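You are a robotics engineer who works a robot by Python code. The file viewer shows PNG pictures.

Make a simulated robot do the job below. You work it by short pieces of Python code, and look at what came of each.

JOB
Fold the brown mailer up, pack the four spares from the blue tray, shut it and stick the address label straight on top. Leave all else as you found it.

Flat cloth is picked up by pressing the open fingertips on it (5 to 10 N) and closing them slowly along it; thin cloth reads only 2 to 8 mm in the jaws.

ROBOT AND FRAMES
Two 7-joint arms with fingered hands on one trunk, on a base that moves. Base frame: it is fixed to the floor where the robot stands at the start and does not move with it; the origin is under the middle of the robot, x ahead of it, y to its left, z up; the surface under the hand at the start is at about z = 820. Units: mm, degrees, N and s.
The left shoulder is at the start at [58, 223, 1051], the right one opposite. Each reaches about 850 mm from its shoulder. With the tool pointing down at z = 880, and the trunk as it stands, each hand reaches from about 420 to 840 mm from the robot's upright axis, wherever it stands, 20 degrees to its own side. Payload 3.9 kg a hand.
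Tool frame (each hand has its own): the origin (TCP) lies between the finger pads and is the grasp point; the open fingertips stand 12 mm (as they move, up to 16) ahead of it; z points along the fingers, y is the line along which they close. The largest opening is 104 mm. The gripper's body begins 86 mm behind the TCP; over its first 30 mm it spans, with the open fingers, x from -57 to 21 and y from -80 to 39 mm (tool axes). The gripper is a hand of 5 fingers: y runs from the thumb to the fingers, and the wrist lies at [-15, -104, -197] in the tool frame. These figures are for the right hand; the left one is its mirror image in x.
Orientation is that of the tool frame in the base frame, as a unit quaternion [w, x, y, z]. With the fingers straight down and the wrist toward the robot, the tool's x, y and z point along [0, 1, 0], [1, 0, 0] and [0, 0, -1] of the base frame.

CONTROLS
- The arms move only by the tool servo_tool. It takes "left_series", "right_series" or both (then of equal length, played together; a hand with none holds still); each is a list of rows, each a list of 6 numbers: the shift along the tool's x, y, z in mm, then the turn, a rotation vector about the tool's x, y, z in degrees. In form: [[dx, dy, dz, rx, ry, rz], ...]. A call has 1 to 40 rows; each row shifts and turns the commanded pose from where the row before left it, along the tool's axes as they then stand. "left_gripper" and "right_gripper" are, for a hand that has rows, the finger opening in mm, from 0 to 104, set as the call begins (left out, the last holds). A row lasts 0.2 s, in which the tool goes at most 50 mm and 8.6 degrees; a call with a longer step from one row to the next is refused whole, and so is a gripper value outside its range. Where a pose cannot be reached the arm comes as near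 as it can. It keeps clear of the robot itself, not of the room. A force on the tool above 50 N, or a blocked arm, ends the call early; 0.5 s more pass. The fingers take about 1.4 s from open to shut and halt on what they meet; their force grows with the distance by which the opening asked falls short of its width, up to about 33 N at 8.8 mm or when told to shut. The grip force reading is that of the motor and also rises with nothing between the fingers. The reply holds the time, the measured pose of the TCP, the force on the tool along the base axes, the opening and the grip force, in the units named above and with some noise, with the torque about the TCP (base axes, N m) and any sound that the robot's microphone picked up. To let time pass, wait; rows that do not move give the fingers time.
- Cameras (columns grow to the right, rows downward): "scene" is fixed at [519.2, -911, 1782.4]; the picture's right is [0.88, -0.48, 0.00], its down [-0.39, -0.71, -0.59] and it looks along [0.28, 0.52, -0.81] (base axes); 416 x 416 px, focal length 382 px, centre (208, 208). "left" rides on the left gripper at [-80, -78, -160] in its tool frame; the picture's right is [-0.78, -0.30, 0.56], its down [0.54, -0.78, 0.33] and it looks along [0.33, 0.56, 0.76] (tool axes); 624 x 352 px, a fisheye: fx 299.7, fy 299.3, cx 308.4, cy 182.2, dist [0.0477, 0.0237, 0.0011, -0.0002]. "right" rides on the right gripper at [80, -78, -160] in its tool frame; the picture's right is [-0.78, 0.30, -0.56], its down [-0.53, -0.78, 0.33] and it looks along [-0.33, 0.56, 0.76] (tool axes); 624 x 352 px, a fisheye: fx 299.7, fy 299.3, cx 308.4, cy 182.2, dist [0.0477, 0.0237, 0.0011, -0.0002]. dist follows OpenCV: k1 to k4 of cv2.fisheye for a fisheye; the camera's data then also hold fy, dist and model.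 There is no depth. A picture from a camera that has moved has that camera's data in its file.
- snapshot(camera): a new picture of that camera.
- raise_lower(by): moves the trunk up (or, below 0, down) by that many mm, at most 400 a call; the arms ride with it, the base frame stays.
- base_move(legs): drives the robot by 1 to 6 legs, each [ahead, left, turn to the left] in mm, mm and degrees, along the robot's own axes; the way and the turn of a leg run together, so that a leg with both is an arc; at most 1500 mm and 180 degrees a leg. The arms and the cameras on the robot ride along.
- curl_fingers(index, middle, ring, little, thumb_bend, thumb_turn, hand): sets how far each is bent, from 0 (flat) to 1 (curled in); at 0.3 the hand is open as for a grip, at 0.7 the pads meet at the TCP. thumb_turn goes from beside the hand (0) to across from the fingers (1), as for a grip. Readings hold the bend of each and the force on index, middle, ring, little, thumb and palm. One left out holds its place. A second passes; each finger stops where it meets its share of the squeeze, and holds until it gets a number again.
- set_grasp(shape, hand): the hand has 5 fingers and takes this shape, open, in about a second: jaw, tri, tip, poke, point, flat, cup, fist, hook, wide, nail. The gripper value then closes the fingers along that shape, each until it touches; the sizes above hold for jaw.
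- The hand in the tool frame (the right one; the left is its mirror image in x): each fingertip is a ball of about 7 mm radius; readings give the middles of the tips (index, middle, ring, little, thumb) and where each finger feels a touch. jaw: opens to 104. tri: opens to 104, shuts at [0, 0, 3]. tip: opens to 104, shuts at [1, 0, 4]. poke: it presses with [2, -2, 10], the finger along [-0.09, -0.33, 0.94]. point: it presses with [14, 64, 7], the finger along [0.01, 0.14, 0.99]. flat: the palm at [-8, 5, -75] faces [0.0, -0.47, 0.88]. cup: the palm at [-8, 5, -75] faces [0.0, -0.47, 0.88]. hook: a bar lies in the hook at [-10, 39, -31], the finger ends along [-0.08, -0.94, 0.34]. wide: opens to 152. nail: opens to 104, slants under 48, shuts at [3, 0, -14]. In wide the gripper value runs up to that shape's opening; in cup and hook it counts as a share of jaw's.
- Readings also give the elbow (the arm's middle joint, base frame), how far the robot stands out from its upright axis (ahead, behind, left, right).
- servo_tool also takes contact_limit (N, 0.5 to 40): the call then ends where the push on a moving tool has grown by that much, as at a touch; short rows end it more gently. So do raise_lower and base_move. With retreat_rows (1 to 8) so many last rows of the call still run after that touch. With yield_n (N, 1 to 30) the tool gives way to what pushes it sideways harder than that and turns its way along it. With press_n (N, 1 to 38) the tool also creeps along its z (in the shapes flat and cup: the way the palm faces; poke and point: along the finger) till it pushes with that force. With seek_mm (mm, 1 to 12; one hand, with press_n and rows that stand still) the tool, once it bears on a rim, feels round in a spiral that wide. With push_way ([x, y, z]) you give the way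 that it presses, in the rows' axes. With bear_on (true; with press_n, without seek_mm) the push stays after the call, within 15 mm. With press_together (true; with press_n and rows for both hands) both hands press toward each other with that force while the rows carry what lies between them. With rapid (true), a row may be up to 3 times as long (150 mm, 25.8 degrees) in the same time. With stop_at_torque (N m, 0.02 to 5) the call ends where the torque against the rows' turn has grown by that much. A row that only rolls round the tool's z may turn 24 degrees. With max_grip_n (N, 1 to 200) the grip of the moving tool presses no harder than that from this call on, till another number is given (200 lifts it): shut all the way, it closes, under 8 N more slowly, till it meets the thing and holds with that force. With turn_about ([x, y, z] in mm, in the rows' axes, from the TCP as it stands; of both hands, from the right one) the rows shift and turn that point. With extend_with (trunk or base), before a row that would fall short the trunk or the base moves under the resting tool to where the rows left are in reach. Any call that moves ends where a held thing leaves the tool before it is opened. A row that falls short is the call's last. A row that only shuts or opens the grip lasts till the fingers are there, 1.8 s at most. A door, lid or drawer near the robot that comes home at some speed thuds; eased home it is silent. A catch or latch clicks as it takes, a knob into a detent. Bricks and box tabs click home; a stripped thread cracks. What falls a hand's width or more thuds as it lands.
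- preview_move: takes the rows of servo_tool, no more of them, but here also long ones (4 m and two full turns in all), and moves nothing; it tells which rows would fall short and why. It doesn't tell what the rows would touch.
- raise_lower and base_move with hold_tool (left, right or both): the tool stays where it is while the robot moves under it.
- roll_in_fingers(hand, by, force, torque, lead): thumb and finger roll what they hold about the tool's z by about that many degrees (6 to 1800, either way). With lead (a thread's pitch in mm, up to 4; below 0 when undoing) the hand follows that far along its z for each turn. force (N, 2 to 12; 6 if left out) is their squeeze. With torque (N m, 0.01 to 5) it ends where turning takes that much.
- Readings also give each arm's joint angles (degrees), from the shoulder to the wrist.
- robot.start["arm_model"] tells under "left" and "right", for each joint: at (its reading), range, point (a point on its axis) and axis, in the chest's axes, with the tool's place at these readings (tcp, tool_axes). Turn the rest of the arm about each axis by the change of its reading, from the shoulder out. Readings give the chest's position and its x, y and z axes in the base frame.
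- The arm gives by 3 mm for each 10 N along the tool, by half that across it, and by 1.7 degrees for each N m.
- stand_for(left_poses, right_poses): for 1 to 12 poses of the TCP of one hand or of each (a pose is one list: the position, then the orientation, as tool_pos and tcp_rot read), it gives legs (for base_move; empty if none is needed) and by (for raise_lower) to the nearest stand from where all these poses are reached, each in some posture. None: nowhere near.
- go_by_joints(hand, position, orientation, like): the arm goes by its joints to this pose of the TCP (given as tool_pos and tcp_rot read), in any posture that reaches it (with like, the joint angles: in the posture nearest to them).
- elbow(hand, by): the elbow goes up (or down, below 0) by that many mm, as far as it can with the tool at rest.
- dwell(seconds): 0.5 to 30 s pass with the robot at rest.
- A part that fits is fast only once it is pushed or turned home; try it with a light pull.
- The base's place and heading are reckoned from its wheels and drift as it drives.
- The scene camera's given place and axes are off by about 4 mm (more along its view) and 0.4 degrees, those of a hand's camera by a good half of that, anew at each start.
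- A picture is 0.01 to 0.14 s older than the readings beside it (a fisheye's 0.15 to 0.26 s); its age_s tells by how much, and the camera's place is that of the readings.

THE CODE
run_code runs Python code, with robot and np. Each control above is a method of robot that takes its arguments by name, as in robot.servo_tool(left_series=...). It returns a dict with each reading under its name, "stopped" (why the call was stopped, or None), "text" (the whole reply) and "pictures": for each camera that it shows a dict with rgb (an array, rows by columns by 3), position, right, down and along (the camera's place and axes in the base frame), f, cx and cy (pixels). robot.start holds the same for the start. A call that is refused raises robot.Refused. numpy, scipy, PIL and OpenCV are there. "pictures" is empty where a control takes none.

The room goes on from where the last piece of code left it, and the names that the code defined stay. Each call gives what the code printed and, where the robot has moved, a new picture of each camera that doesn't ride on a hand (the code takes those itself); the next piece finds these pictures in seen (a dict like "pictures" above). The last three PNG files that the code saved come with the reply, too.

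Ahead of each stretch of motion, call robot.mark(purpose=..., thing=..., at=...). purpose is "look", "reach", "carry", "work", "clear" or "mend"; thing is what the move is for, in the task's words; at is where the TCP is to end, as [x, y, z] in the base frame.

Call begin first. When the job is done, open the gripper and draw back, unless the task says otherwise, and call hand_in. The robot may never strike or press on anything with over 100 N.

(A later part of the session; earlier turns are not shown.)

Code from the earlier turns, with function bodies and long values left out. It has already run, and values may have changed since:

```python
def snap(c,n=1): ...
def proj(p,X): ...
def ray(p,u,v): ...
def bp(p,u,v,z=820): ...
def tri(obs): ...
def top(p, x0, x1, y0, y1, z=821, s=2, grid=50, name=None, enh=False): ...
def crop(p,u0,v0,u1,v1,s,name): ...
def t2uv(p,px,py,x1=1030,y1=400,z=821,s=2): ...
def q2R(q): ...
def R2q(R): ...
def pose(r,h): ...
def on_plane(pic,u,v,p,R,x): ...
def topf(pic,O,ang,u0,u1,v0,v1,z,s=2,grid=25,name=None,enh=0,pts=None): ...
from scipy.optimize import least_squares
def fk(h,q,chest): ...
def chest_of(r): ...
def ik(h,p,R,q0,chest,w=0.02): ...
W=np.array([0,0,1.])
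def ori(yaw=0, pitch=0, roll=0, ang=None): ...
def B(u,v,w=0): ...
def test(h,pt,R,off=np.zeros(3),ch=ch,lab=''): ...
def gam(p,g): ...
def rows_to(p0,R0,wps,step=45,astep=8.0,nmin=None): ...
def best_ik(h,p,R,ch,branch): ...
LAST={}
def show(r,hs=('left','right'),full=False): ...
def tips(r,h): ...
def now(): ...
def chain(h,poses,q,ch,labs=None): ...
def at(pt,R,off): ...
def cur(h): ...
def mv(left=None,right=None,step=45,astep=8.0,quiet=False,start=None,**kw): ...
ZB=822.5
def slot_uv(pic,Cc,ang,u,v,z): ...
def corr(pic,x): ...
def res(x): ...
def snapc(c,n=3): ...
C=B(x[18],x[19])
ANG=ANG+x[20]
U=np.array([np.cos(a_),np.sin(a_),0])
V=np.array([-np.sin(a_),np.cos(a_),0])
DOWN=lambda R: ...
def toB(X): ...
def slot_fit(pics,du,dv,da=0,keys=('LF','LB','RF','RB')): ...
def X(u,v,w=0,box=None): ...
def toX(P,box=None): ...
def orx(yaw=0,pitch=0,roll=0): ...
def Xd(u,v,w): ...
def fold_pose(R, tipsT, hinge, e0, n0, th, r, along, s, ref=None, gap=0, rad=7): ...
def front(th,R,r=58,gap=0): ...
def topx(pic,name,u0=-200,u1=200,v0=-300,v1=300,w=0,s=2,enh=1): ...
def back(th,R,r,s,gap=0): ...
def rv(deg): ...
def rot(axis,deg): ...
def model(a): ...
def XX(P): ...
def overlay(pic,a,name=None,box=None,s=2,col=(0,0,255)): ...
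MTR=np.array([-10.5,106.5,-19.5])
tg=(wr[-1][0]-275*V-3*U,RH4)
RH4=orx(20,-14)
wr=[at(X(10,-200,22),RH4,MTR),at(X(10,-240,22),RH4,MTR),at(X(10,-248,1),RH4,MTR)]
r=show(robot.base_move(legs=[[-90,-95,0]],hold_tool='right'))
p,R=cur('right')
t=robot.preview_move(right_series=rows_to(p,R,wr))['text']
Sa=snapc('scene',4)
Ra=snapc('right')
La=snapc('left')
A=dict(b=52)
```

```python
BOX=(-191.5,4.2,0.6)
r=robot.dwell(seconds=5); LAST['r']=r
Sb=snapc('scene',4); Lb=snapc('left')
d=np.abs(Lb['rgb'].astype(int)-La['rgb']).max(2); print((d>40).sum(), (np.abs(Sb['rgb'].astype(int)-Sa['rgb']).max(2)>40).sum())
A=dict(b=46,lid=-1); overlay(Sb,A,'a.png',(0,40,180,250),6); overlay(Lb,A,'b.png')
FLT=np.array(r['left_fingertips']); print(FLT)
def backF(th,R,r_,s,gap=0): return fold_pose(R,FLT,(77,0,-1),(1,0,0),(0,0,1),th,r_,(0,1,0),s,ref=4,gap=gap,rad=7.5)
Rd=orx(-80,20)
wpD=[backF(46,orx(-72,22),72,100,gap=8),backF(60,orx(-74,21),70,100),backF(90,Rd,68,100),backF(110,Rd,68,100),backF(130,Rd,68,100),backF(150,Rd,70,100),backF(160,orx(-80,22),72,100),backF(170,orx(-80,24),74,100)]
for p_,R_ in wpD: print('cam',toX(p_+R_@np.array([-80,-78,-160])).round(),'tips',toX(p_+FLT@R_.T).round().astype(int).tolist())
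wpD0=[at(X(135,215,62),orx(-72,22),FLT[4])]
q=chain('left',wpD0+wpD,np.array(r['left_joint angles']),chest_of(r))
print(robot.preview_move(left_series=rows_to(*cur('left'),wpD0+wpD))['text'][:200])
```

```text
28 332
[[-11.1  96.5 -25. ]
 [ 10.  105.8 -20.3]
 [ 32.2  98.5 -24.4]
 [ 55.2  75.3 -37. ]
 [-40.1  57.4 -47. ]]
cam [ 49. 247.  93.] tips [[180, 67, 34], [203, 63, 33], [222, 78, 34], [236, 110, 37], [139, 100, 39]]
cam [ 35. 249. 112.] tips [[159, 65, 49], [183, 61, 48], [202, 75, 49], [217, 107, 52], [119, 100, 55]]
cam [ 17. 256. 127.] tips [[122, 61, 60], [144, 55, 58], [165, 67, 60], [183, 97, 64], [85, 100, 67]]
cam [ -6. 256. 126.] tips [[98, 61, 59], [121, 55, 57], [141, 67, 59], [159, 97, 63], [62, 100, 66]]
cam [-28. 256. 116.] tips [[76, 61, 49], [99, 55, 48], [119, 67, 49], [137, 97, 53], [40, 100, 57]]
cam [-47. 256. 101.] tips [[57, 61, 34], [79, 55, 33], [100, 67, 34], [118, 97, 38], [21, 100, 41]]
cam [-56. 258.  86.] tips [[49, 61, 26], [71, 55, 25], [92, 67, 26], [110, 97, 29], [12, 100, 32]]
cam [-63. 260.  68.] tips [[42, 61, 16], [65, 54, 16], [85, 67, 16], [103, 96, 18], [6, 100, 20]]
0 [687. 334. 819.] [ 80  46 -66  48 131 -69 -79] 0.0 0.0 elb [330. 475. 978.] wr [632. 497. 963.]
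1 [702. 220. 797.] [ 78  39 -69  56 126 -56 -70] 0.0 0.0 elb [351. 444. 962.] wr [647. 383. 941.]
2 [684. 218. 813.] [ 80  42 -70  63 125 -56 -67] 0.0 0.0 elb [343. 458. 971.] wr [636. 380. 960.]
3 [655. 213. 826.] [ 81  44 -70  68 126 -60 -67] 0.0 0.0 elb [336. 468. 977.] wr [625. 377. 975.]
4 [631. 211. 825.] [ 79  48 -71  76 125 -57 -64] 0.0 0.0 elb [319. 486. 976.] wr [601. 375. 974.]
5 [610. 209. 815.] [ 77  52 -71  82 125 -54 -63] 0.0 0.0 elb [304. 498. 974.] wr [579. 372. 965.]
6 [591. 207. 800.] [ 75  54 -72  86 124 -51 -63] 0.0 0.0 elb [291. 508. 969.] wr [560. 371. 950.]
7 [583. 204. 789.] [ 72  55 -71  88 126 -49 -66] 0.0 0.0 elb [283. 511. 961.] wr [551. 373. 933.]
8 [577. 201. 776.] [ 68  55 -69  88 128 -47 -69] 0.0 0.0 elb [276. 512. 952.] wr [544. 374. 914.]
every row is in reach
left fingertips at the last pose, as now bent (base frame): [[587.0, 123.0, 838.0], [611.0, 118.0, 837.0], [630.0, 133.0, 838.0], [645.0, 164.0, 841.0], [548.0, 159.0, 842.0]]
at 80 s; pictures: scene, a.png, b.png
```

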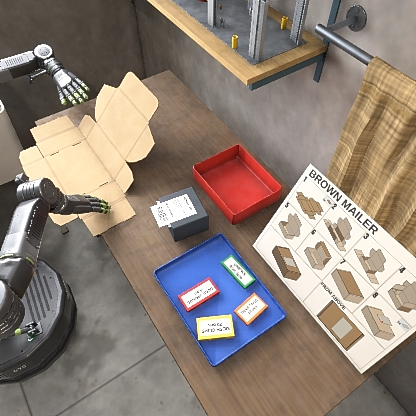

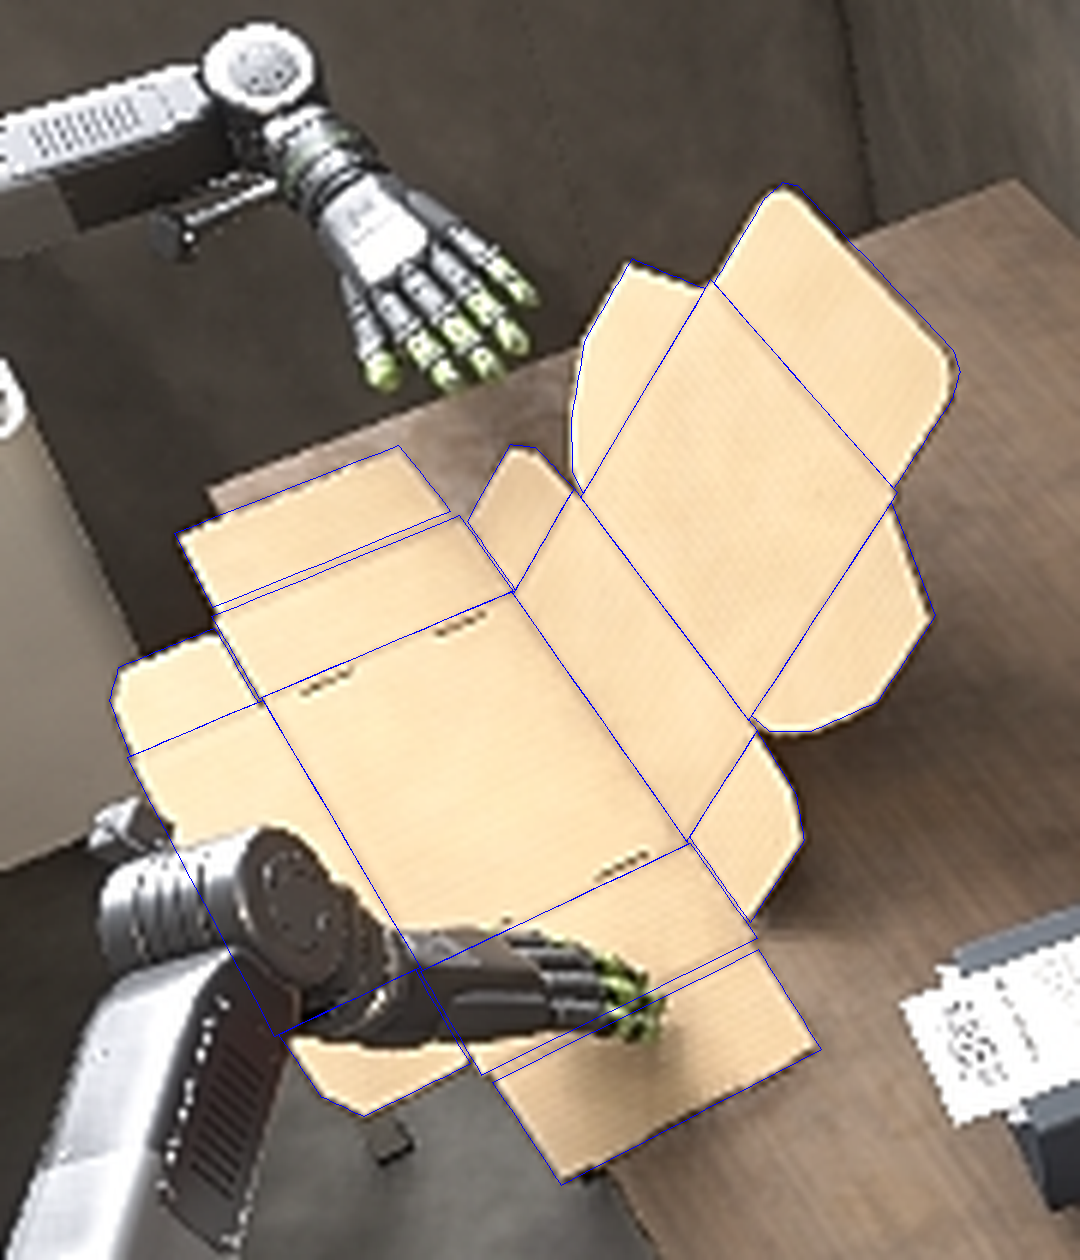

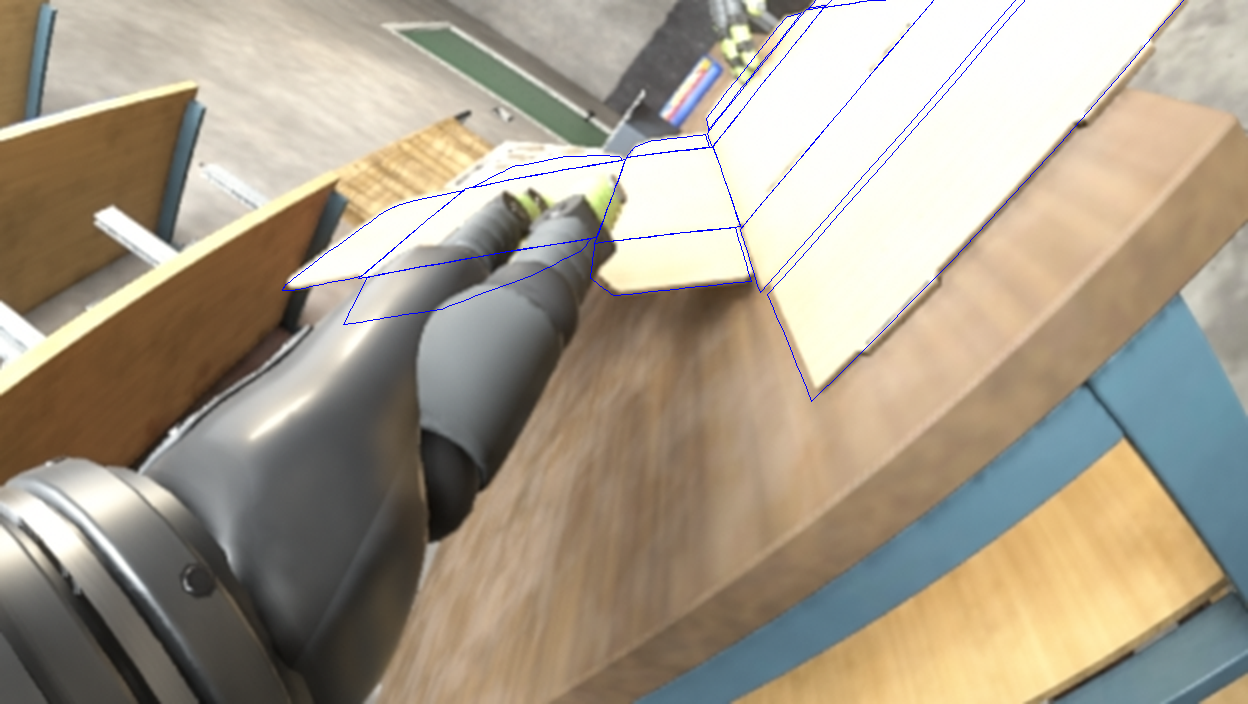

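```python
p,R=cur('right')
wr=[at(X(10,-198,22),RH4,MTR),at(X(10,-240,22),RH4,MTR),at(X(10,-248,0),RH4,MTR)]
wpD0=[at(X(150,220,48),orx(-72,22),FLT[4]),backF(46,orx(-72,22),72,100,gap=9)]
wpD=[backF(60,orx(-74,21),70,100),backF(75,orx(-77,19),68,100),backF(90,orx(-80,18),68,100),backF(110,orx(-80,17),68,100),backF(130,orx(-80,16),68,100),backF(150,orx(-80,15),72,100)]
robot.mark(purpose='reach',thing='back wall of the brown mailer',at=list(wpD0[-1][0].round()))
r=mv(left=wpD0,right=wr)
if not r['stopped'] and r['right_finger forces'][1]>4:
    robot.mark(purpose='work',thing='back wall of the brown mailer',at=list(wpD[-1][0].round()))
    r=mv(left=[w+(2,) for w in wpD],step=20)
    Sa=snapc('scene',4); La=snapc('left'); A=dict(b=150); overlay(Sa,A,'a.png',(0,40,180,250),6); overlay(La,A,'b.png')
```

```text
t 82.4 stopped: None
  left pos [702.  216.7 797.1] B [-27.6 148.7 -25.4] F [0.1, -0.9, 0.4] T [0.0, 0.03, 0.0] w 96.2 ff [0.1, 0.1, 0.0, 0.0, 0.1, 0.1] q [78, 39, -68, 58, 125, -55, -69] elb [351.2, 446.6, 961.1]
  right pos [ 481.6 -224.9  831.7] B [-286.2 -271.6    9.2] F [-3.1, 1.4, 14.2] T [0.6, -1.53, 0.26] w 96.0 ff [0.1, 14.8, 0.0, 0.0, 0.0, 0.0] q [104, 68, -96, 121, -100, 67, -151] elb [237.8, -492.5, 1062.7]
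  extra {'right_touch': [None, [-11.4, 109.1, -18.2], None, None, None], "left joints allow a turn about the tool's z of": [30.0, -30.0], "right joints allow a turn about the tool's z of": [340.0, -10.0], 'stops so far': 1}
   err left [-1.  -3.6  1. ] 0.1
   err right [-2.5  0.   2.4] 0.4
t 85.3 stopped: None
  left pos [589.1 216.5 803.5] B [-140.1  158.5  -19. ] F [1.3, 1.6, 1.1] T [-0.14, 0.15, 0.05] w 96.2 ff [0.0, 0.0, 0.1, 0.1, 2.6, 0.0] q [78, 54, -74, 87, 120, -53, -58] elb [295.8, 507.9, 978.6]
  extra {'left_touch': [None, None, None, None, [-48.0, 59.9, -48.2]], 'right_touch': [None, [-11.9, 107.1, -15.4], None, None, None], "left joints allow a turn about the tool's z of": [130.0, -30.0], 'stops so far': 1}
   err left [ 1.7  4.4 -1.1] 0.3
at 85 s; pictures: scene, a.png, b.png
```

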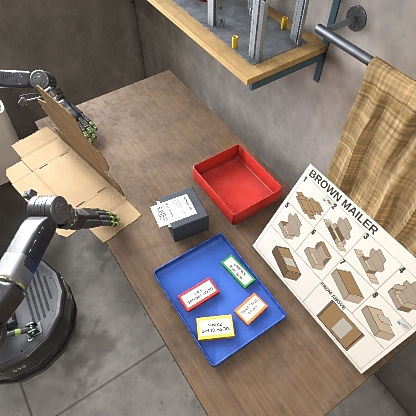

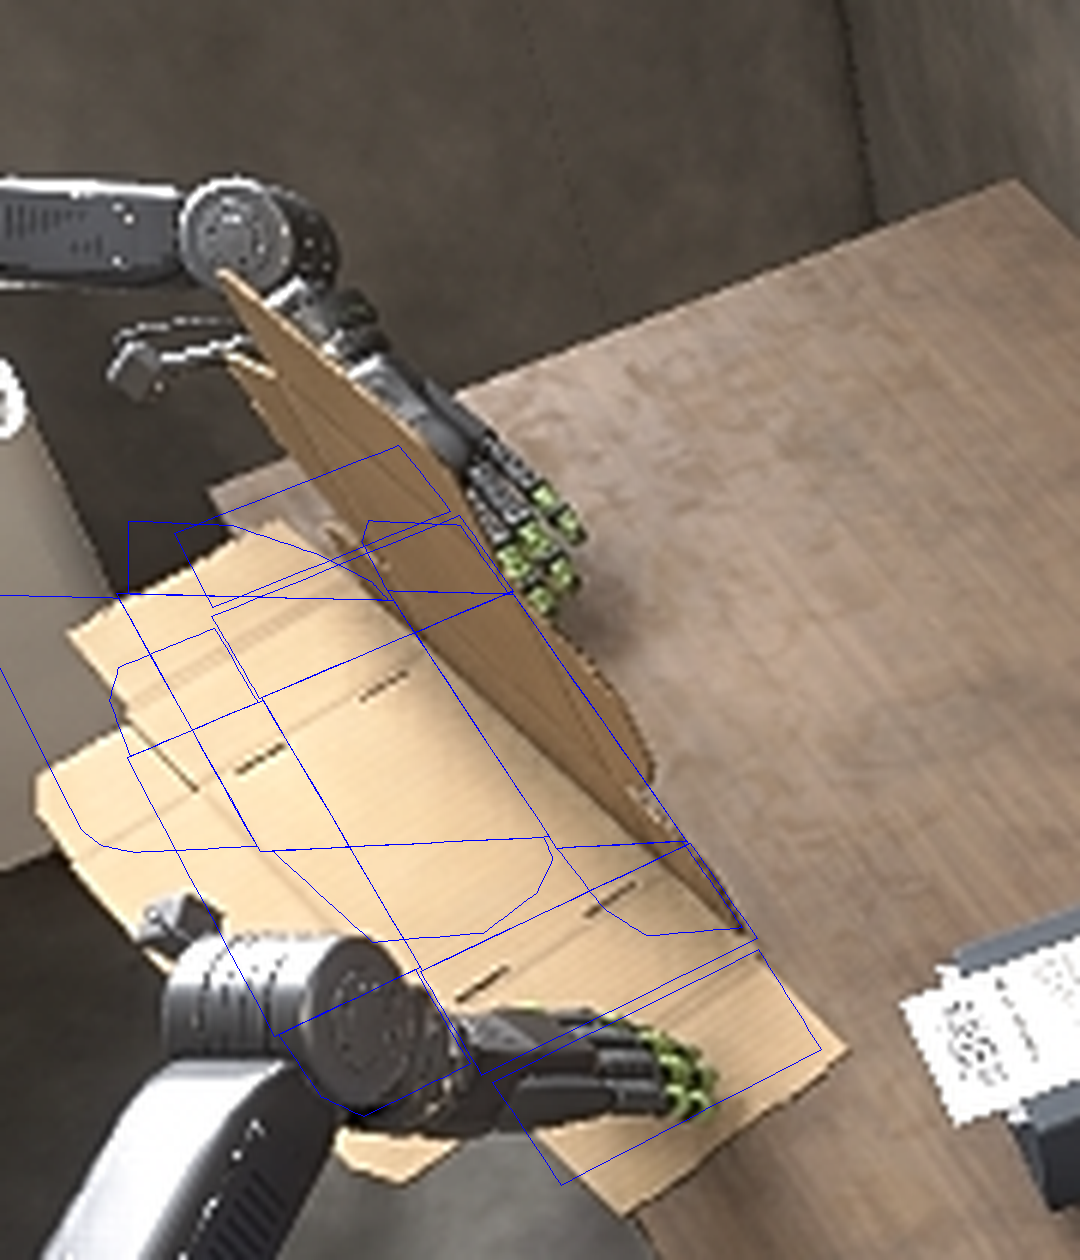

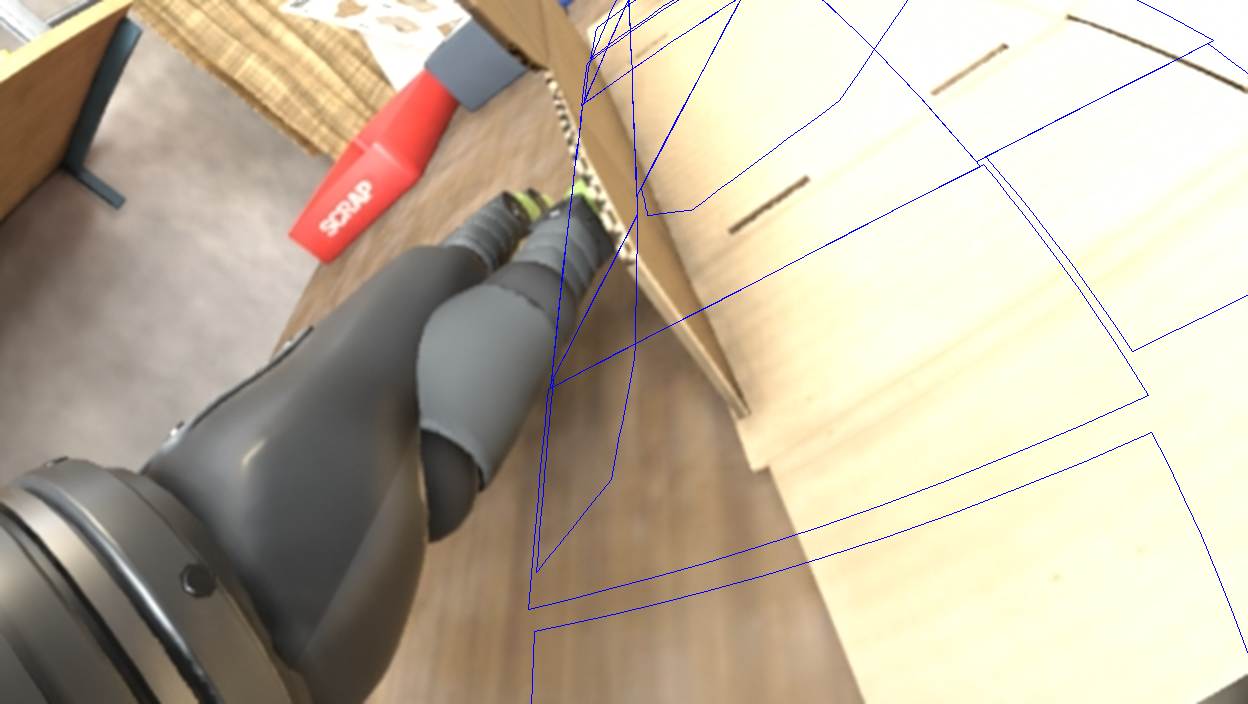

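```python
Ra=snapc('right')
def fitbox(obs,A0,free=(),box0=None,prior=None):
    # obs: (pic,(u,v) px, point) ; point = (panel, vertex index) or xyz in the box frame
    box0=box0 or BOX
    def f(x):
        bx=tuple(x[:3]); A=dict(A0); A.update(dict(zip(free,x[3:]))); M=model(A); out=[]
        for pic,uv,pt in obs:
            P=M[pt[0]][pt[1]] if isinstance(pt[0],str) else pt
            out+=list(proj(pic,X(P[0],P[1],P[2],bx))-np.array(uv))
        if prior: out+=list((x[:3]-np.array(box0))*prior)
        return np.array(out)
    s=least_squares(f,np.r_[box0,[A0.get(k,0) for k in free]]); print('box',s.x[:3].round(1),dict(zip(free,s.x[3:].round(1))),'res',s.fun.round(1)); 
    return tuple(s.x[:3]),dict(A0,**dict(zip(free,s.x[3:])))
S6=lambda x,y,u0=0,v0=40,s=6:(u0+x/s-.5,v0+y/s-.5)
H2=lambda x,y:(x/2-.25,y/2-.25)
o=[(Sa,S6(385,686),(40.8,112.1,0)),(Sa,S6(261,759),(-40.8,112.1,0)),(Sa,S6(610,900),(40.8,-112.1,0)),(Sa,S6(483,984),(-40.8,-112.1,0)),(La,H2(769,204),(40.8,112.1,0)),(La,H2(969,69),(-40.8,112.1,0)),(La,H2(747,412),('ebL',1)),(La,H2(633,258),('ebL',2)),(Sa,S6(232,355),('wL',4))]
BOX,A=fitbox(o,dict(b=95),free=('b',),box0=(-240,0,12))
overlay(Sa,A,'a.png',(0,40,180,250),6); overlay(La,A,'b.png'); overlay(Ra,A,'c.png')
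print(toX(tips(r,'left')).round(),toX(tips(r,'right')).round())
```

```text
box [-227.6  -28.6   11.2] {'b': np.float64(96.9)} res [-0.3  0.7 -0.6  0.9  0.5  0.9  0.2  1.3  0.5 -2.4 -1.2 -2.6  0.1  3.9
 -1.1 -1.2 -2.1 -1.2]
[[111.  80.  30.]
 [132.  70.  28.]
 [154.  78.  30.]
 [177. 103.  36.]
 [ 82. 124.  41.]] [[  -7. -200.   11.]
 [   4. -222.    3.]
 [   1. -244.    9.]
 [ -13. -268.   27.]
 [ -45. -177.   42.]]
at 85 s; pictures: a.png, b.png, c.png
```

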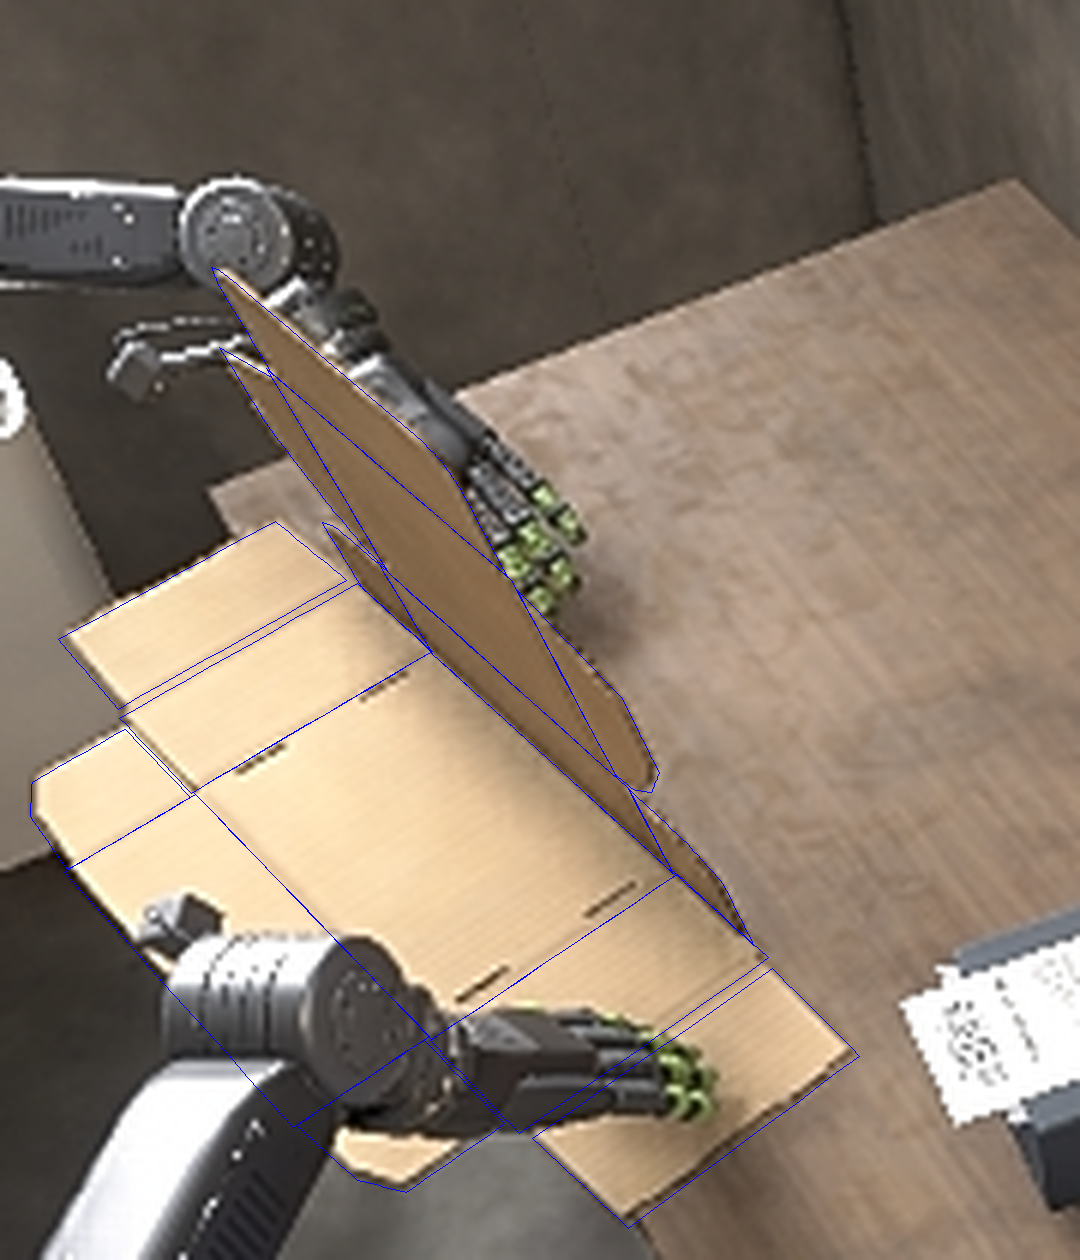

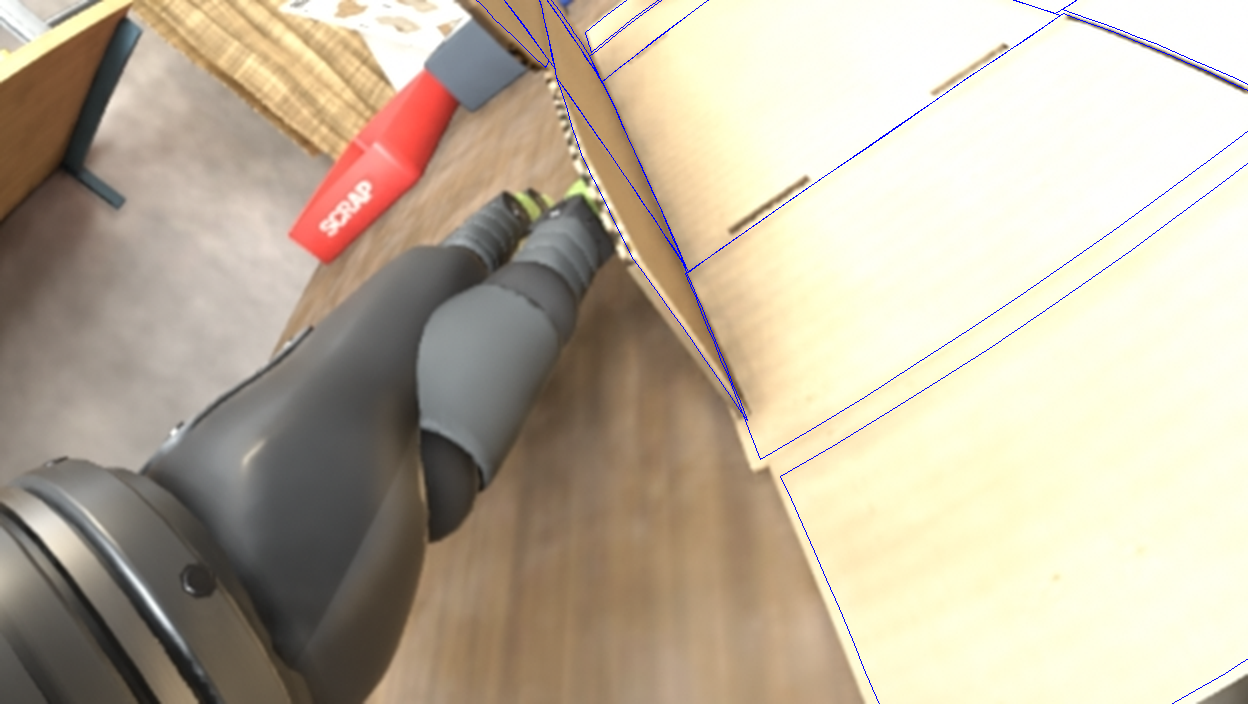

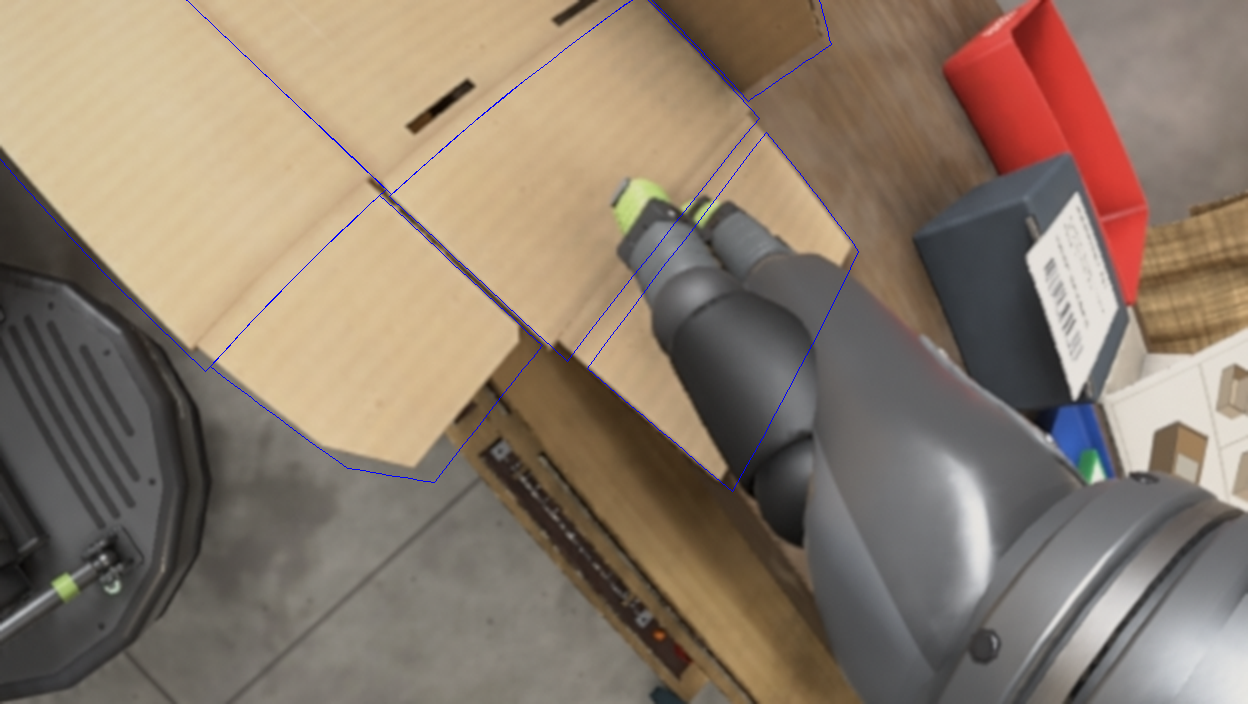

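```python
BOX=(-227.3,-26,11.2)
Rd=orx(-84,18)
wpD=[backF(82,orx(-86,16),62,112),backF(80,Rd,100,85),backF(88,Rd,138,65),backF(105,Rd,140,62),backF(120,Rd,140,62),backF(135,Rd,140,62),backF(150,Rd,140,62)]
t=robot.preview_move(left_series=rows_to(*cur('left'),wpD+[backF(172,Rd,135,62)]))['text']; print(t[:200])
q=chain('left',wpD+[backF(172,Rd,135,62)],np.array(r['left_joint angles']),chest_of(r))
if t.startswith('every'):
    robot.mark(purpose='work',thing='back wall of the brown mailer',at=list(wpD[-1][0].round()))
    p,R=cur('right')
    r=mv(left=[w+(2,) for w in wpD],right=[(p-2.5*W,R,2)],step=22)
    Sa=snapc('scene',4); La=snapc('left'); A=dict(b=146,lid=5); overlay(Sa,A,'a.png',(0,40,180,250),6); overlay(La,A,'b.png')
```

```text
every row is in reach
left fingertips at the last pose, as now bent (base frame): [[490.0, 39.0, 843.0], [514.0, 37.0, 841.0], [531.0, 54.0, 843.0], [543.0, 85.0, 848.0], [447.0, 69.0, 852.0]]
0 [600. 212. 821.] [ 80  54 -74  88 118 -50 -52] 0.0 0.0 elb [295. 508. 988.] wr [561. 363. 982.]
1 [615. 188. 856.] [ 84  52 -74  88 116 -49 -46] 0.0 0.0 elb [309. 498. 998.] wr [ 568.  342. 1011.]
2 [609. 165. 897.] [ 89  51 -75  91 114 -50 -38] 0.0 0.0 elb [ 318.  494. 1016.] wr [ 562.  319. 1052.]
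3 [570. 150. 896.] [ 89  54 -76 102 109 -46 -30] 0.0 0.0 elb [ 301.  509. 1020.] wr [ 523.  305. 1052.]
4 [537. 141. 885.] [ 88  57 -78 110 105 -42 -24] 0.0 0.0 elb [ 287.  519. 1018.] wr [ 490.  295. 1040.]
5 [508. 132. 864.] [ 86  60 -80 116  99 -38 -19] 0.0 0.0 elb [ 276.  526. 1014.] wr [ 461.  286. 1019.]
6 [485. 126. 836.] [ 83  61 -83 121  92 -34 -15] 0.0 0.0 elb [ 268.  530. 1005.] wr [438. 280. 992.]
7 [470. 121. 790.] [ 77  61 -86 121  84 -29 -13] 0.0 0.0 elb [263. 529. 988.] wr [423. 275. 946.]
t 89.0 stopped: None
  left pos [482.3 125.4 837.8] B [-254.6   77.2   15.3] F [2.7, 0.2, 3.8] T [-0.22, 0.19, 0.14] w 96.2 ff [0.1, 0.1, 0.1, 0.1, 4.1, 0.0] q [84, 62, -84, 122, 92, -33, -15] elb [269.8, 532.7, 1007.8]
  right pos [ 485.4 -225.   831.8] B [-282.5 -272.1    9.3] F [-1.5, -0.2, 19.0] T [0.71, -1.94, -0.07] w 96.0 ff [0.0, 19.1, 0.0, 0.0, 0.0, 0.0] q [104, 69, -96, 121, -102, 66, -150] elb [240.6, -490.7, 1064.2]
  extra {'left_touch': [None, None, None, None, [-44.0, 60.7, -40.9]], 'right_touch': [None, [-10.7, 107.3, -16.2], None, None, None], "left joints allow a turn about the tool's z of": [180.0, 0.0], "right joints allow a turn about the tool's z of": [340.0, -10.0], 'stops so far': 1}
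   err left [-2.4 -0.2  1.4] 0.7
   err right [ 2.1 -0.2  2.4] 0.8
at 90 s; pictures: scene, a.png, b.png
```

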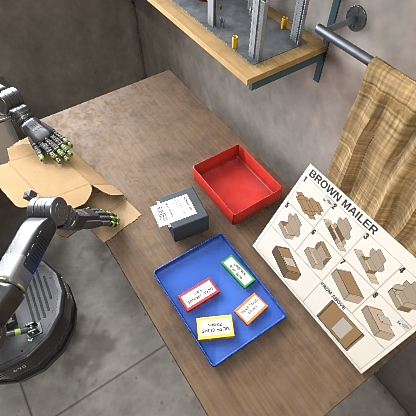

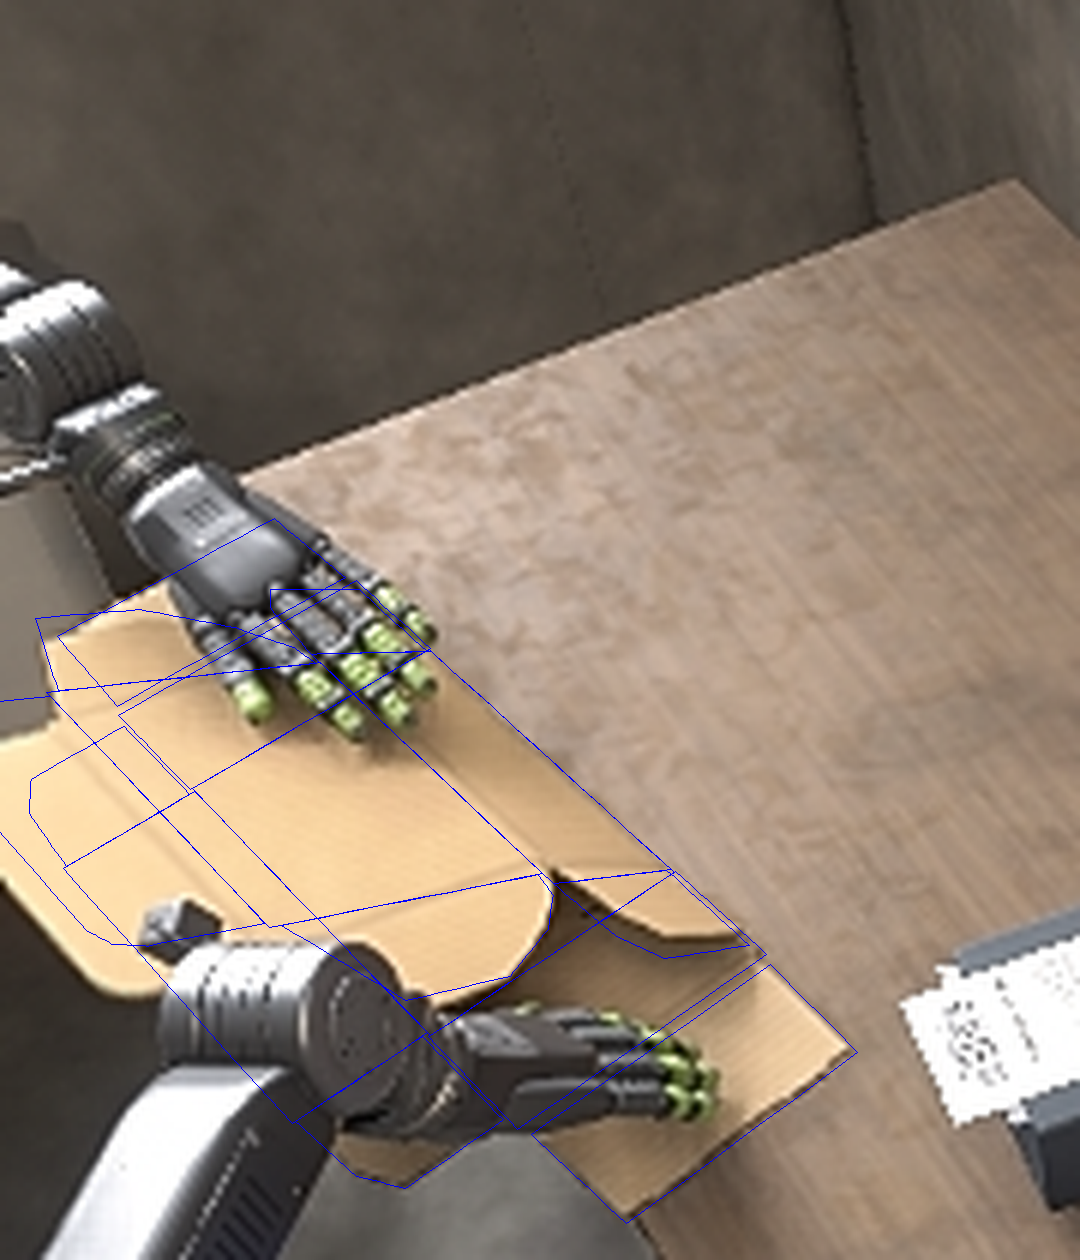

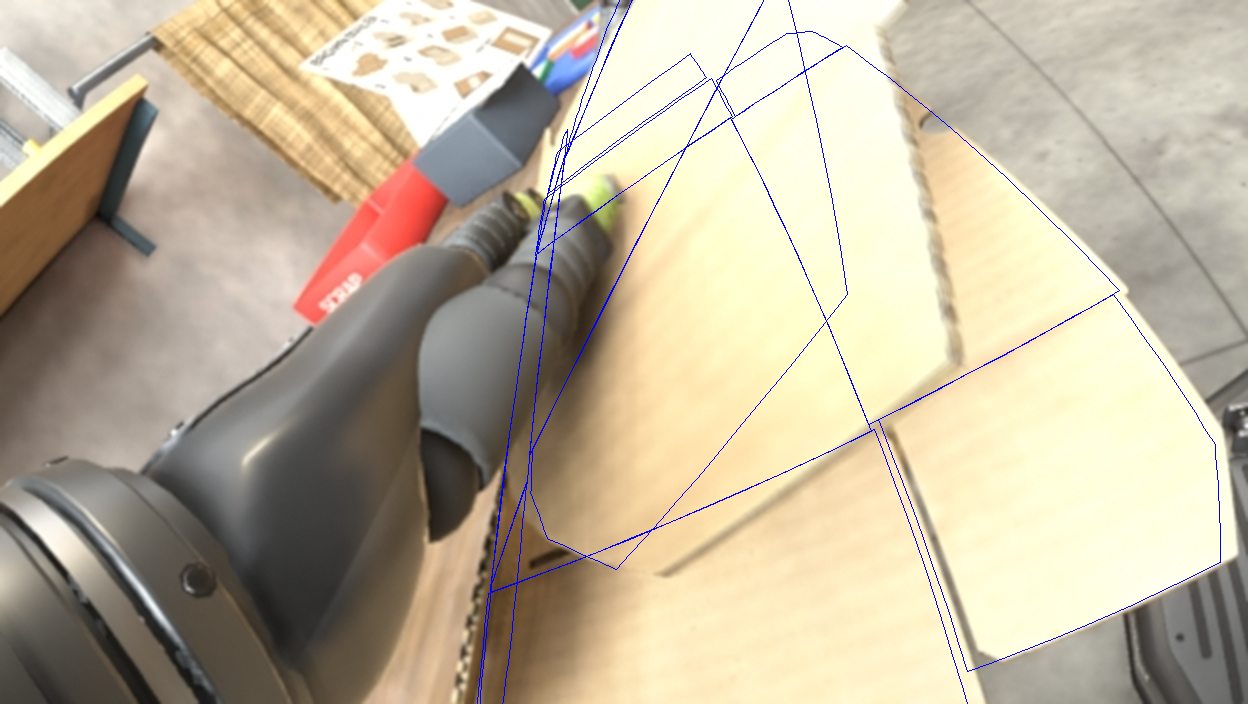

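```python
o=[(Sa,S6(555,872),('b',1)),(Sa,S6(310,950),('lid',1)),(La,H2(960,363),('wL',4)),(La,H2(665,575),('wL',3)),(La,H2(890,428),(-77,119,0)),(La,H2(1125,292),('f',2)),(Sa,S6(857,1050),('iR',2))]
_,A=fitbox(o,dict(b=140,lid=20),free=('b','lid'),prior=1)
r=mv(left=[backF(136,Rd,138,62)+(3,)],step=15)
for s_ in (0.5,3,6,10,10):
    r=robot.dwell(seconds=s_); LAST['r']=r; print(r['time_s'],r['left_finger forces'],r['left_mean force'])
Sa=snapc('scene',4); La=snapc('left'); A=dict(b=130,lid=10); overlay(Sa,A,'a.png',(0,40,180,250),6); overlay(La,A,'b.png')
```

```text
box [-228.7  -25.5   11.6] {'b': np.float64(140.5), 'lid': np.float64(22.2)} res [ 0.2 -0.1 -6.6  2.8  2.8 -1.7 -3.3  2.1 -6.3  0.1 -0.2 -2.8  0.   0.
 -1.4  0.5  0.4]
t 92.0 stopped: None
  left pos [509.3 133.4 857.7] B [-226.9   82.8   35.2] F [0.6, 1.3, 0.2] T [-0.04, 0.06, 0.06] w 96.2 ff [0.0, 0.0, 0.0, 0.1, 0.9, 0.0] q [86, 60, -82, 117, 98, -37, -19] elb [277.6, 524.7, 1016.5]
  extra {'left_touch': [None, None, None, None, [-47.3, 59.0, -39.2]], 'right_touch': [None, [-10.6, 106.9, -16.1], None, None, None], "left joints allow a turn about the tool's z of": [170.0, -160.0], 'stops so far': 1}
   err left [ 1.9  1.2 -3.3] 0.7
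92.5 [0.0, 0.0, 0.0, 0.0, 0.8, 0.0] [0.36, 0.08, 0.84]
95.6 [0.0, 0.0, 0.0, 0.0, 0.8, 0.0] [0.51, -0.04, 0.54]
101.6 [0.0, 0.0, 0.0, 0.1, 0.9, 0.0] [0.41, 0.24, 0.71]
111.6 [0.0, 0.0, 0.0, 0.1, 0.8, 0.0] [0.34, 0.17, 0.61]
121.6 [0.1, 0.1, 0.0, 0.0, 0.6, 0.0] [0.37, 0.14, 0.6]
at 122 s; pictures: scene, a.png, b.png
```

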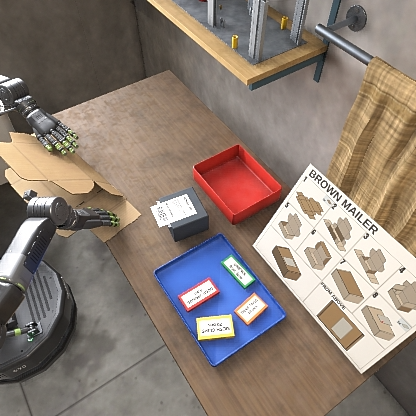

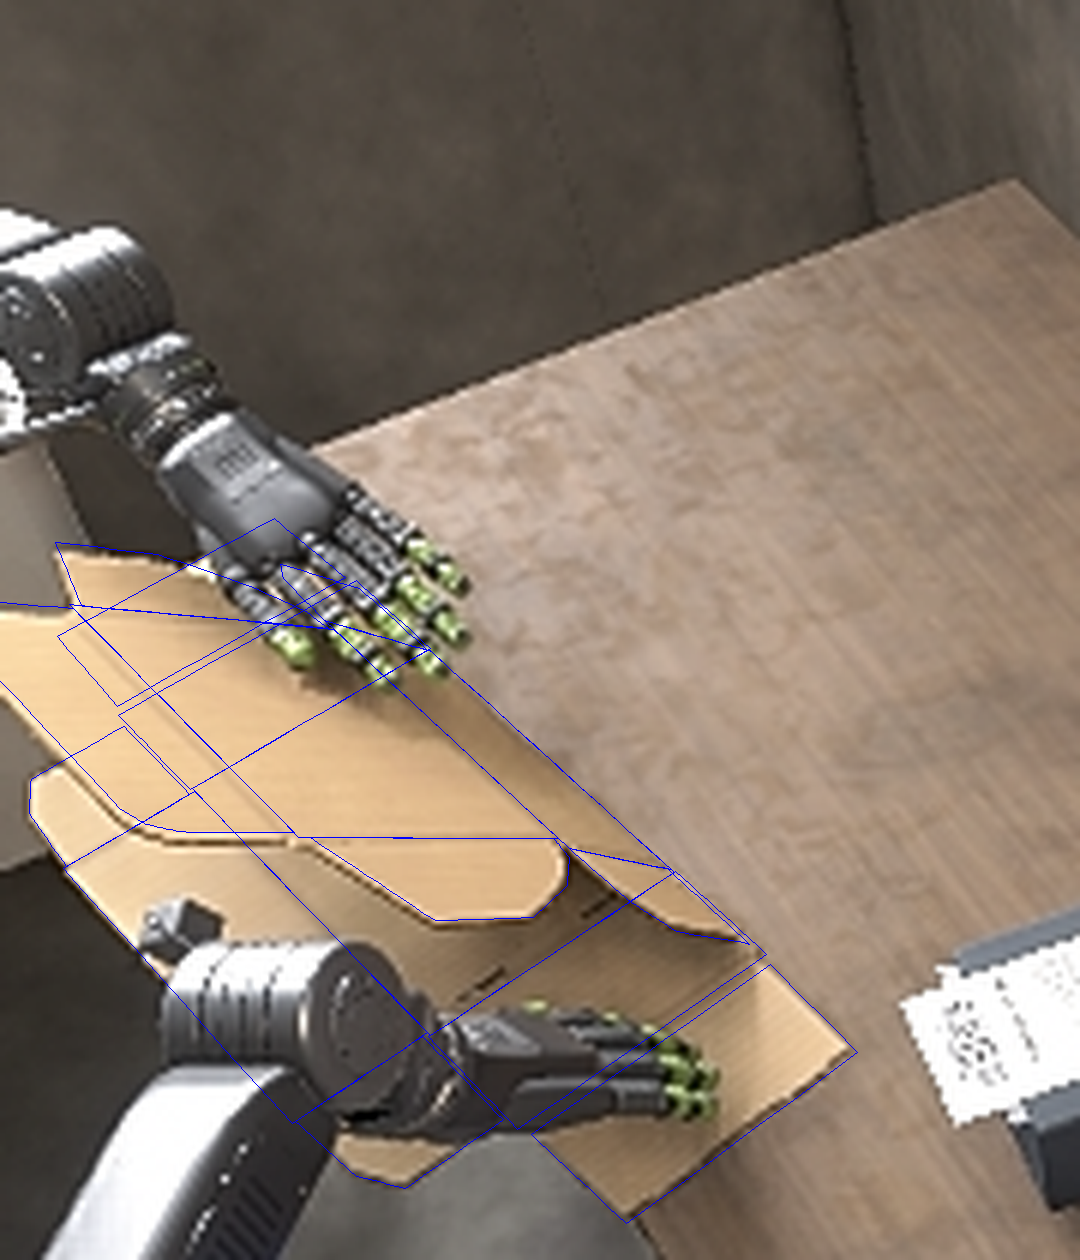

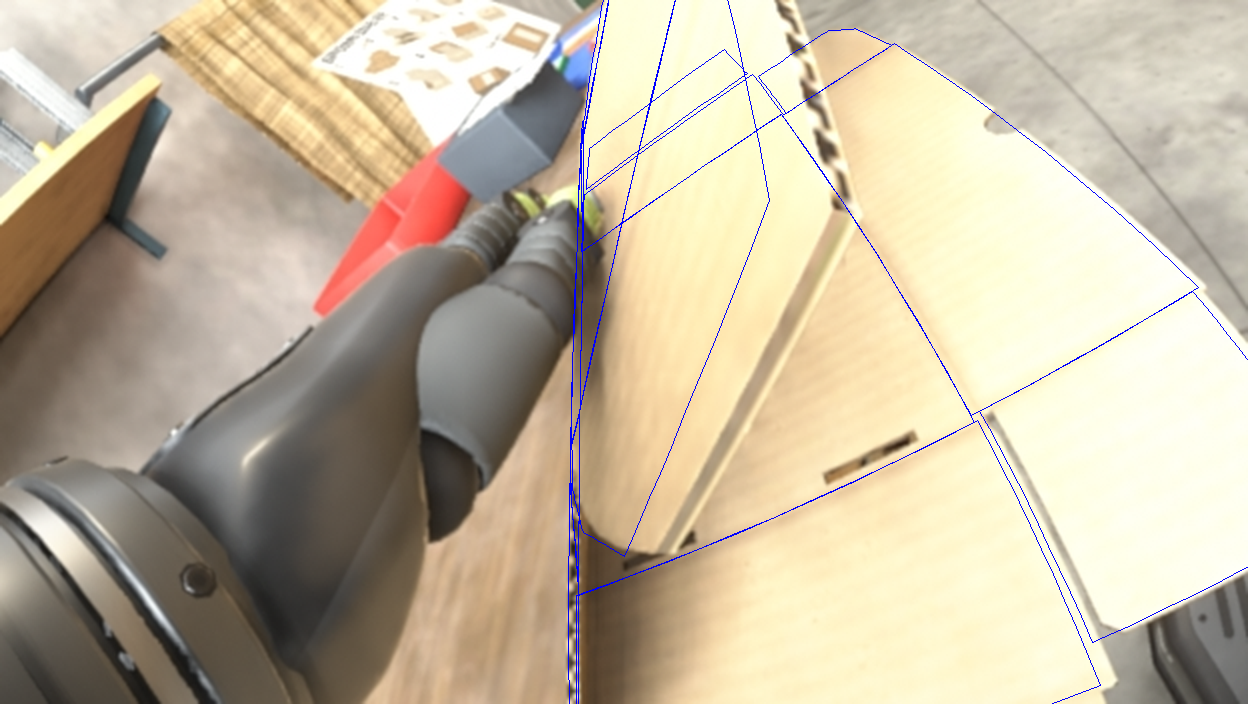

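```python
BOX=(-228,-26,11.4)
robot.mark(purpose='clear',thing='back wall of the brown mailer',at=list(backF(58,Rd,125,100)[0].round()))
r=mv(left=[backF(t_,Rd,135,66)+(2,) for t_ in (120,105,92)],step=22)
r=robot.dwell(seconds=0.5); LAST['r']=r; print(r['left_finger forces'],r['left_mean force'])
r=mv(left=[backF(76,Rd,130,75)+(2,),backF(58,orx(-80,18),122,95)+(3,)],step=22)
r=robot.dwell(seconds=3); LAST['r']=r; print(r['left_finger forces'],r['left_mean force'])
Sa=snapc('scene',4); La=snapc('left'); A=dict(b=62,lid=8); overlay(Sa,A,'a.png',(0,40,180,250),6); overlay(La,A,'b.png')
```

```text
t 123.4 stopped: None
  left pos [598.7 160.8 894.9] B [-135.5  102.2   72.4] F [0.5, -0.1, 0.7] T [-0.01, 0.02, 0.03] w 96.2 ff [0.0, 0.0, 0.0, 0.0, 0.4, 0.1] q [89, 52, -76, 95, 113, -49, -36] elb [314.1, 499.5, 1017.9]
  extra {'left_touch': [None, None, None, None, [-47.6, 56.0, -45.8]], 'right_touch': [None, [-11.6, 107.4, -16.1], None, None, None], "left joints allow a turn about the tool's z of": [140.0, -190.0], 'stops so far': 1}
   err left [ 0.2 -2.6  0.6] 0.3
[0.0, 0.1, 0.0, 0.0, 0.5, 0.1] [0.59, 0.18, 0.14]
t 126.1 stopped: None
  left pos [650.7 213.8 858.5] B [-79.  150.4  36. ] F [-0.9, 0.8, -0.2] T [-0.01, 0.01, -0.02] w 96.2 ff [0.0, 0.0, 0.0, 0.1, 0.1, 0.0] q [86, 51, -75, 81, 118, -50, -48] elb [320.3, 496.0, 1005.3]
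  extra {'right_touch': [None, [-10.6, 106.7, -15.9], None, None, None], "left joints allow a turn about the tool's z of": [120.0, -210.0], 'stops so far': 1}
   err left [-1.   1.8  0.5] 0.3
[0.0, 0.0, 0.0, 0.0, 0.0, 0.1] [0.0, 0.24, -0.12]
at 129 s; pictures: scene, a.png, b.png
```

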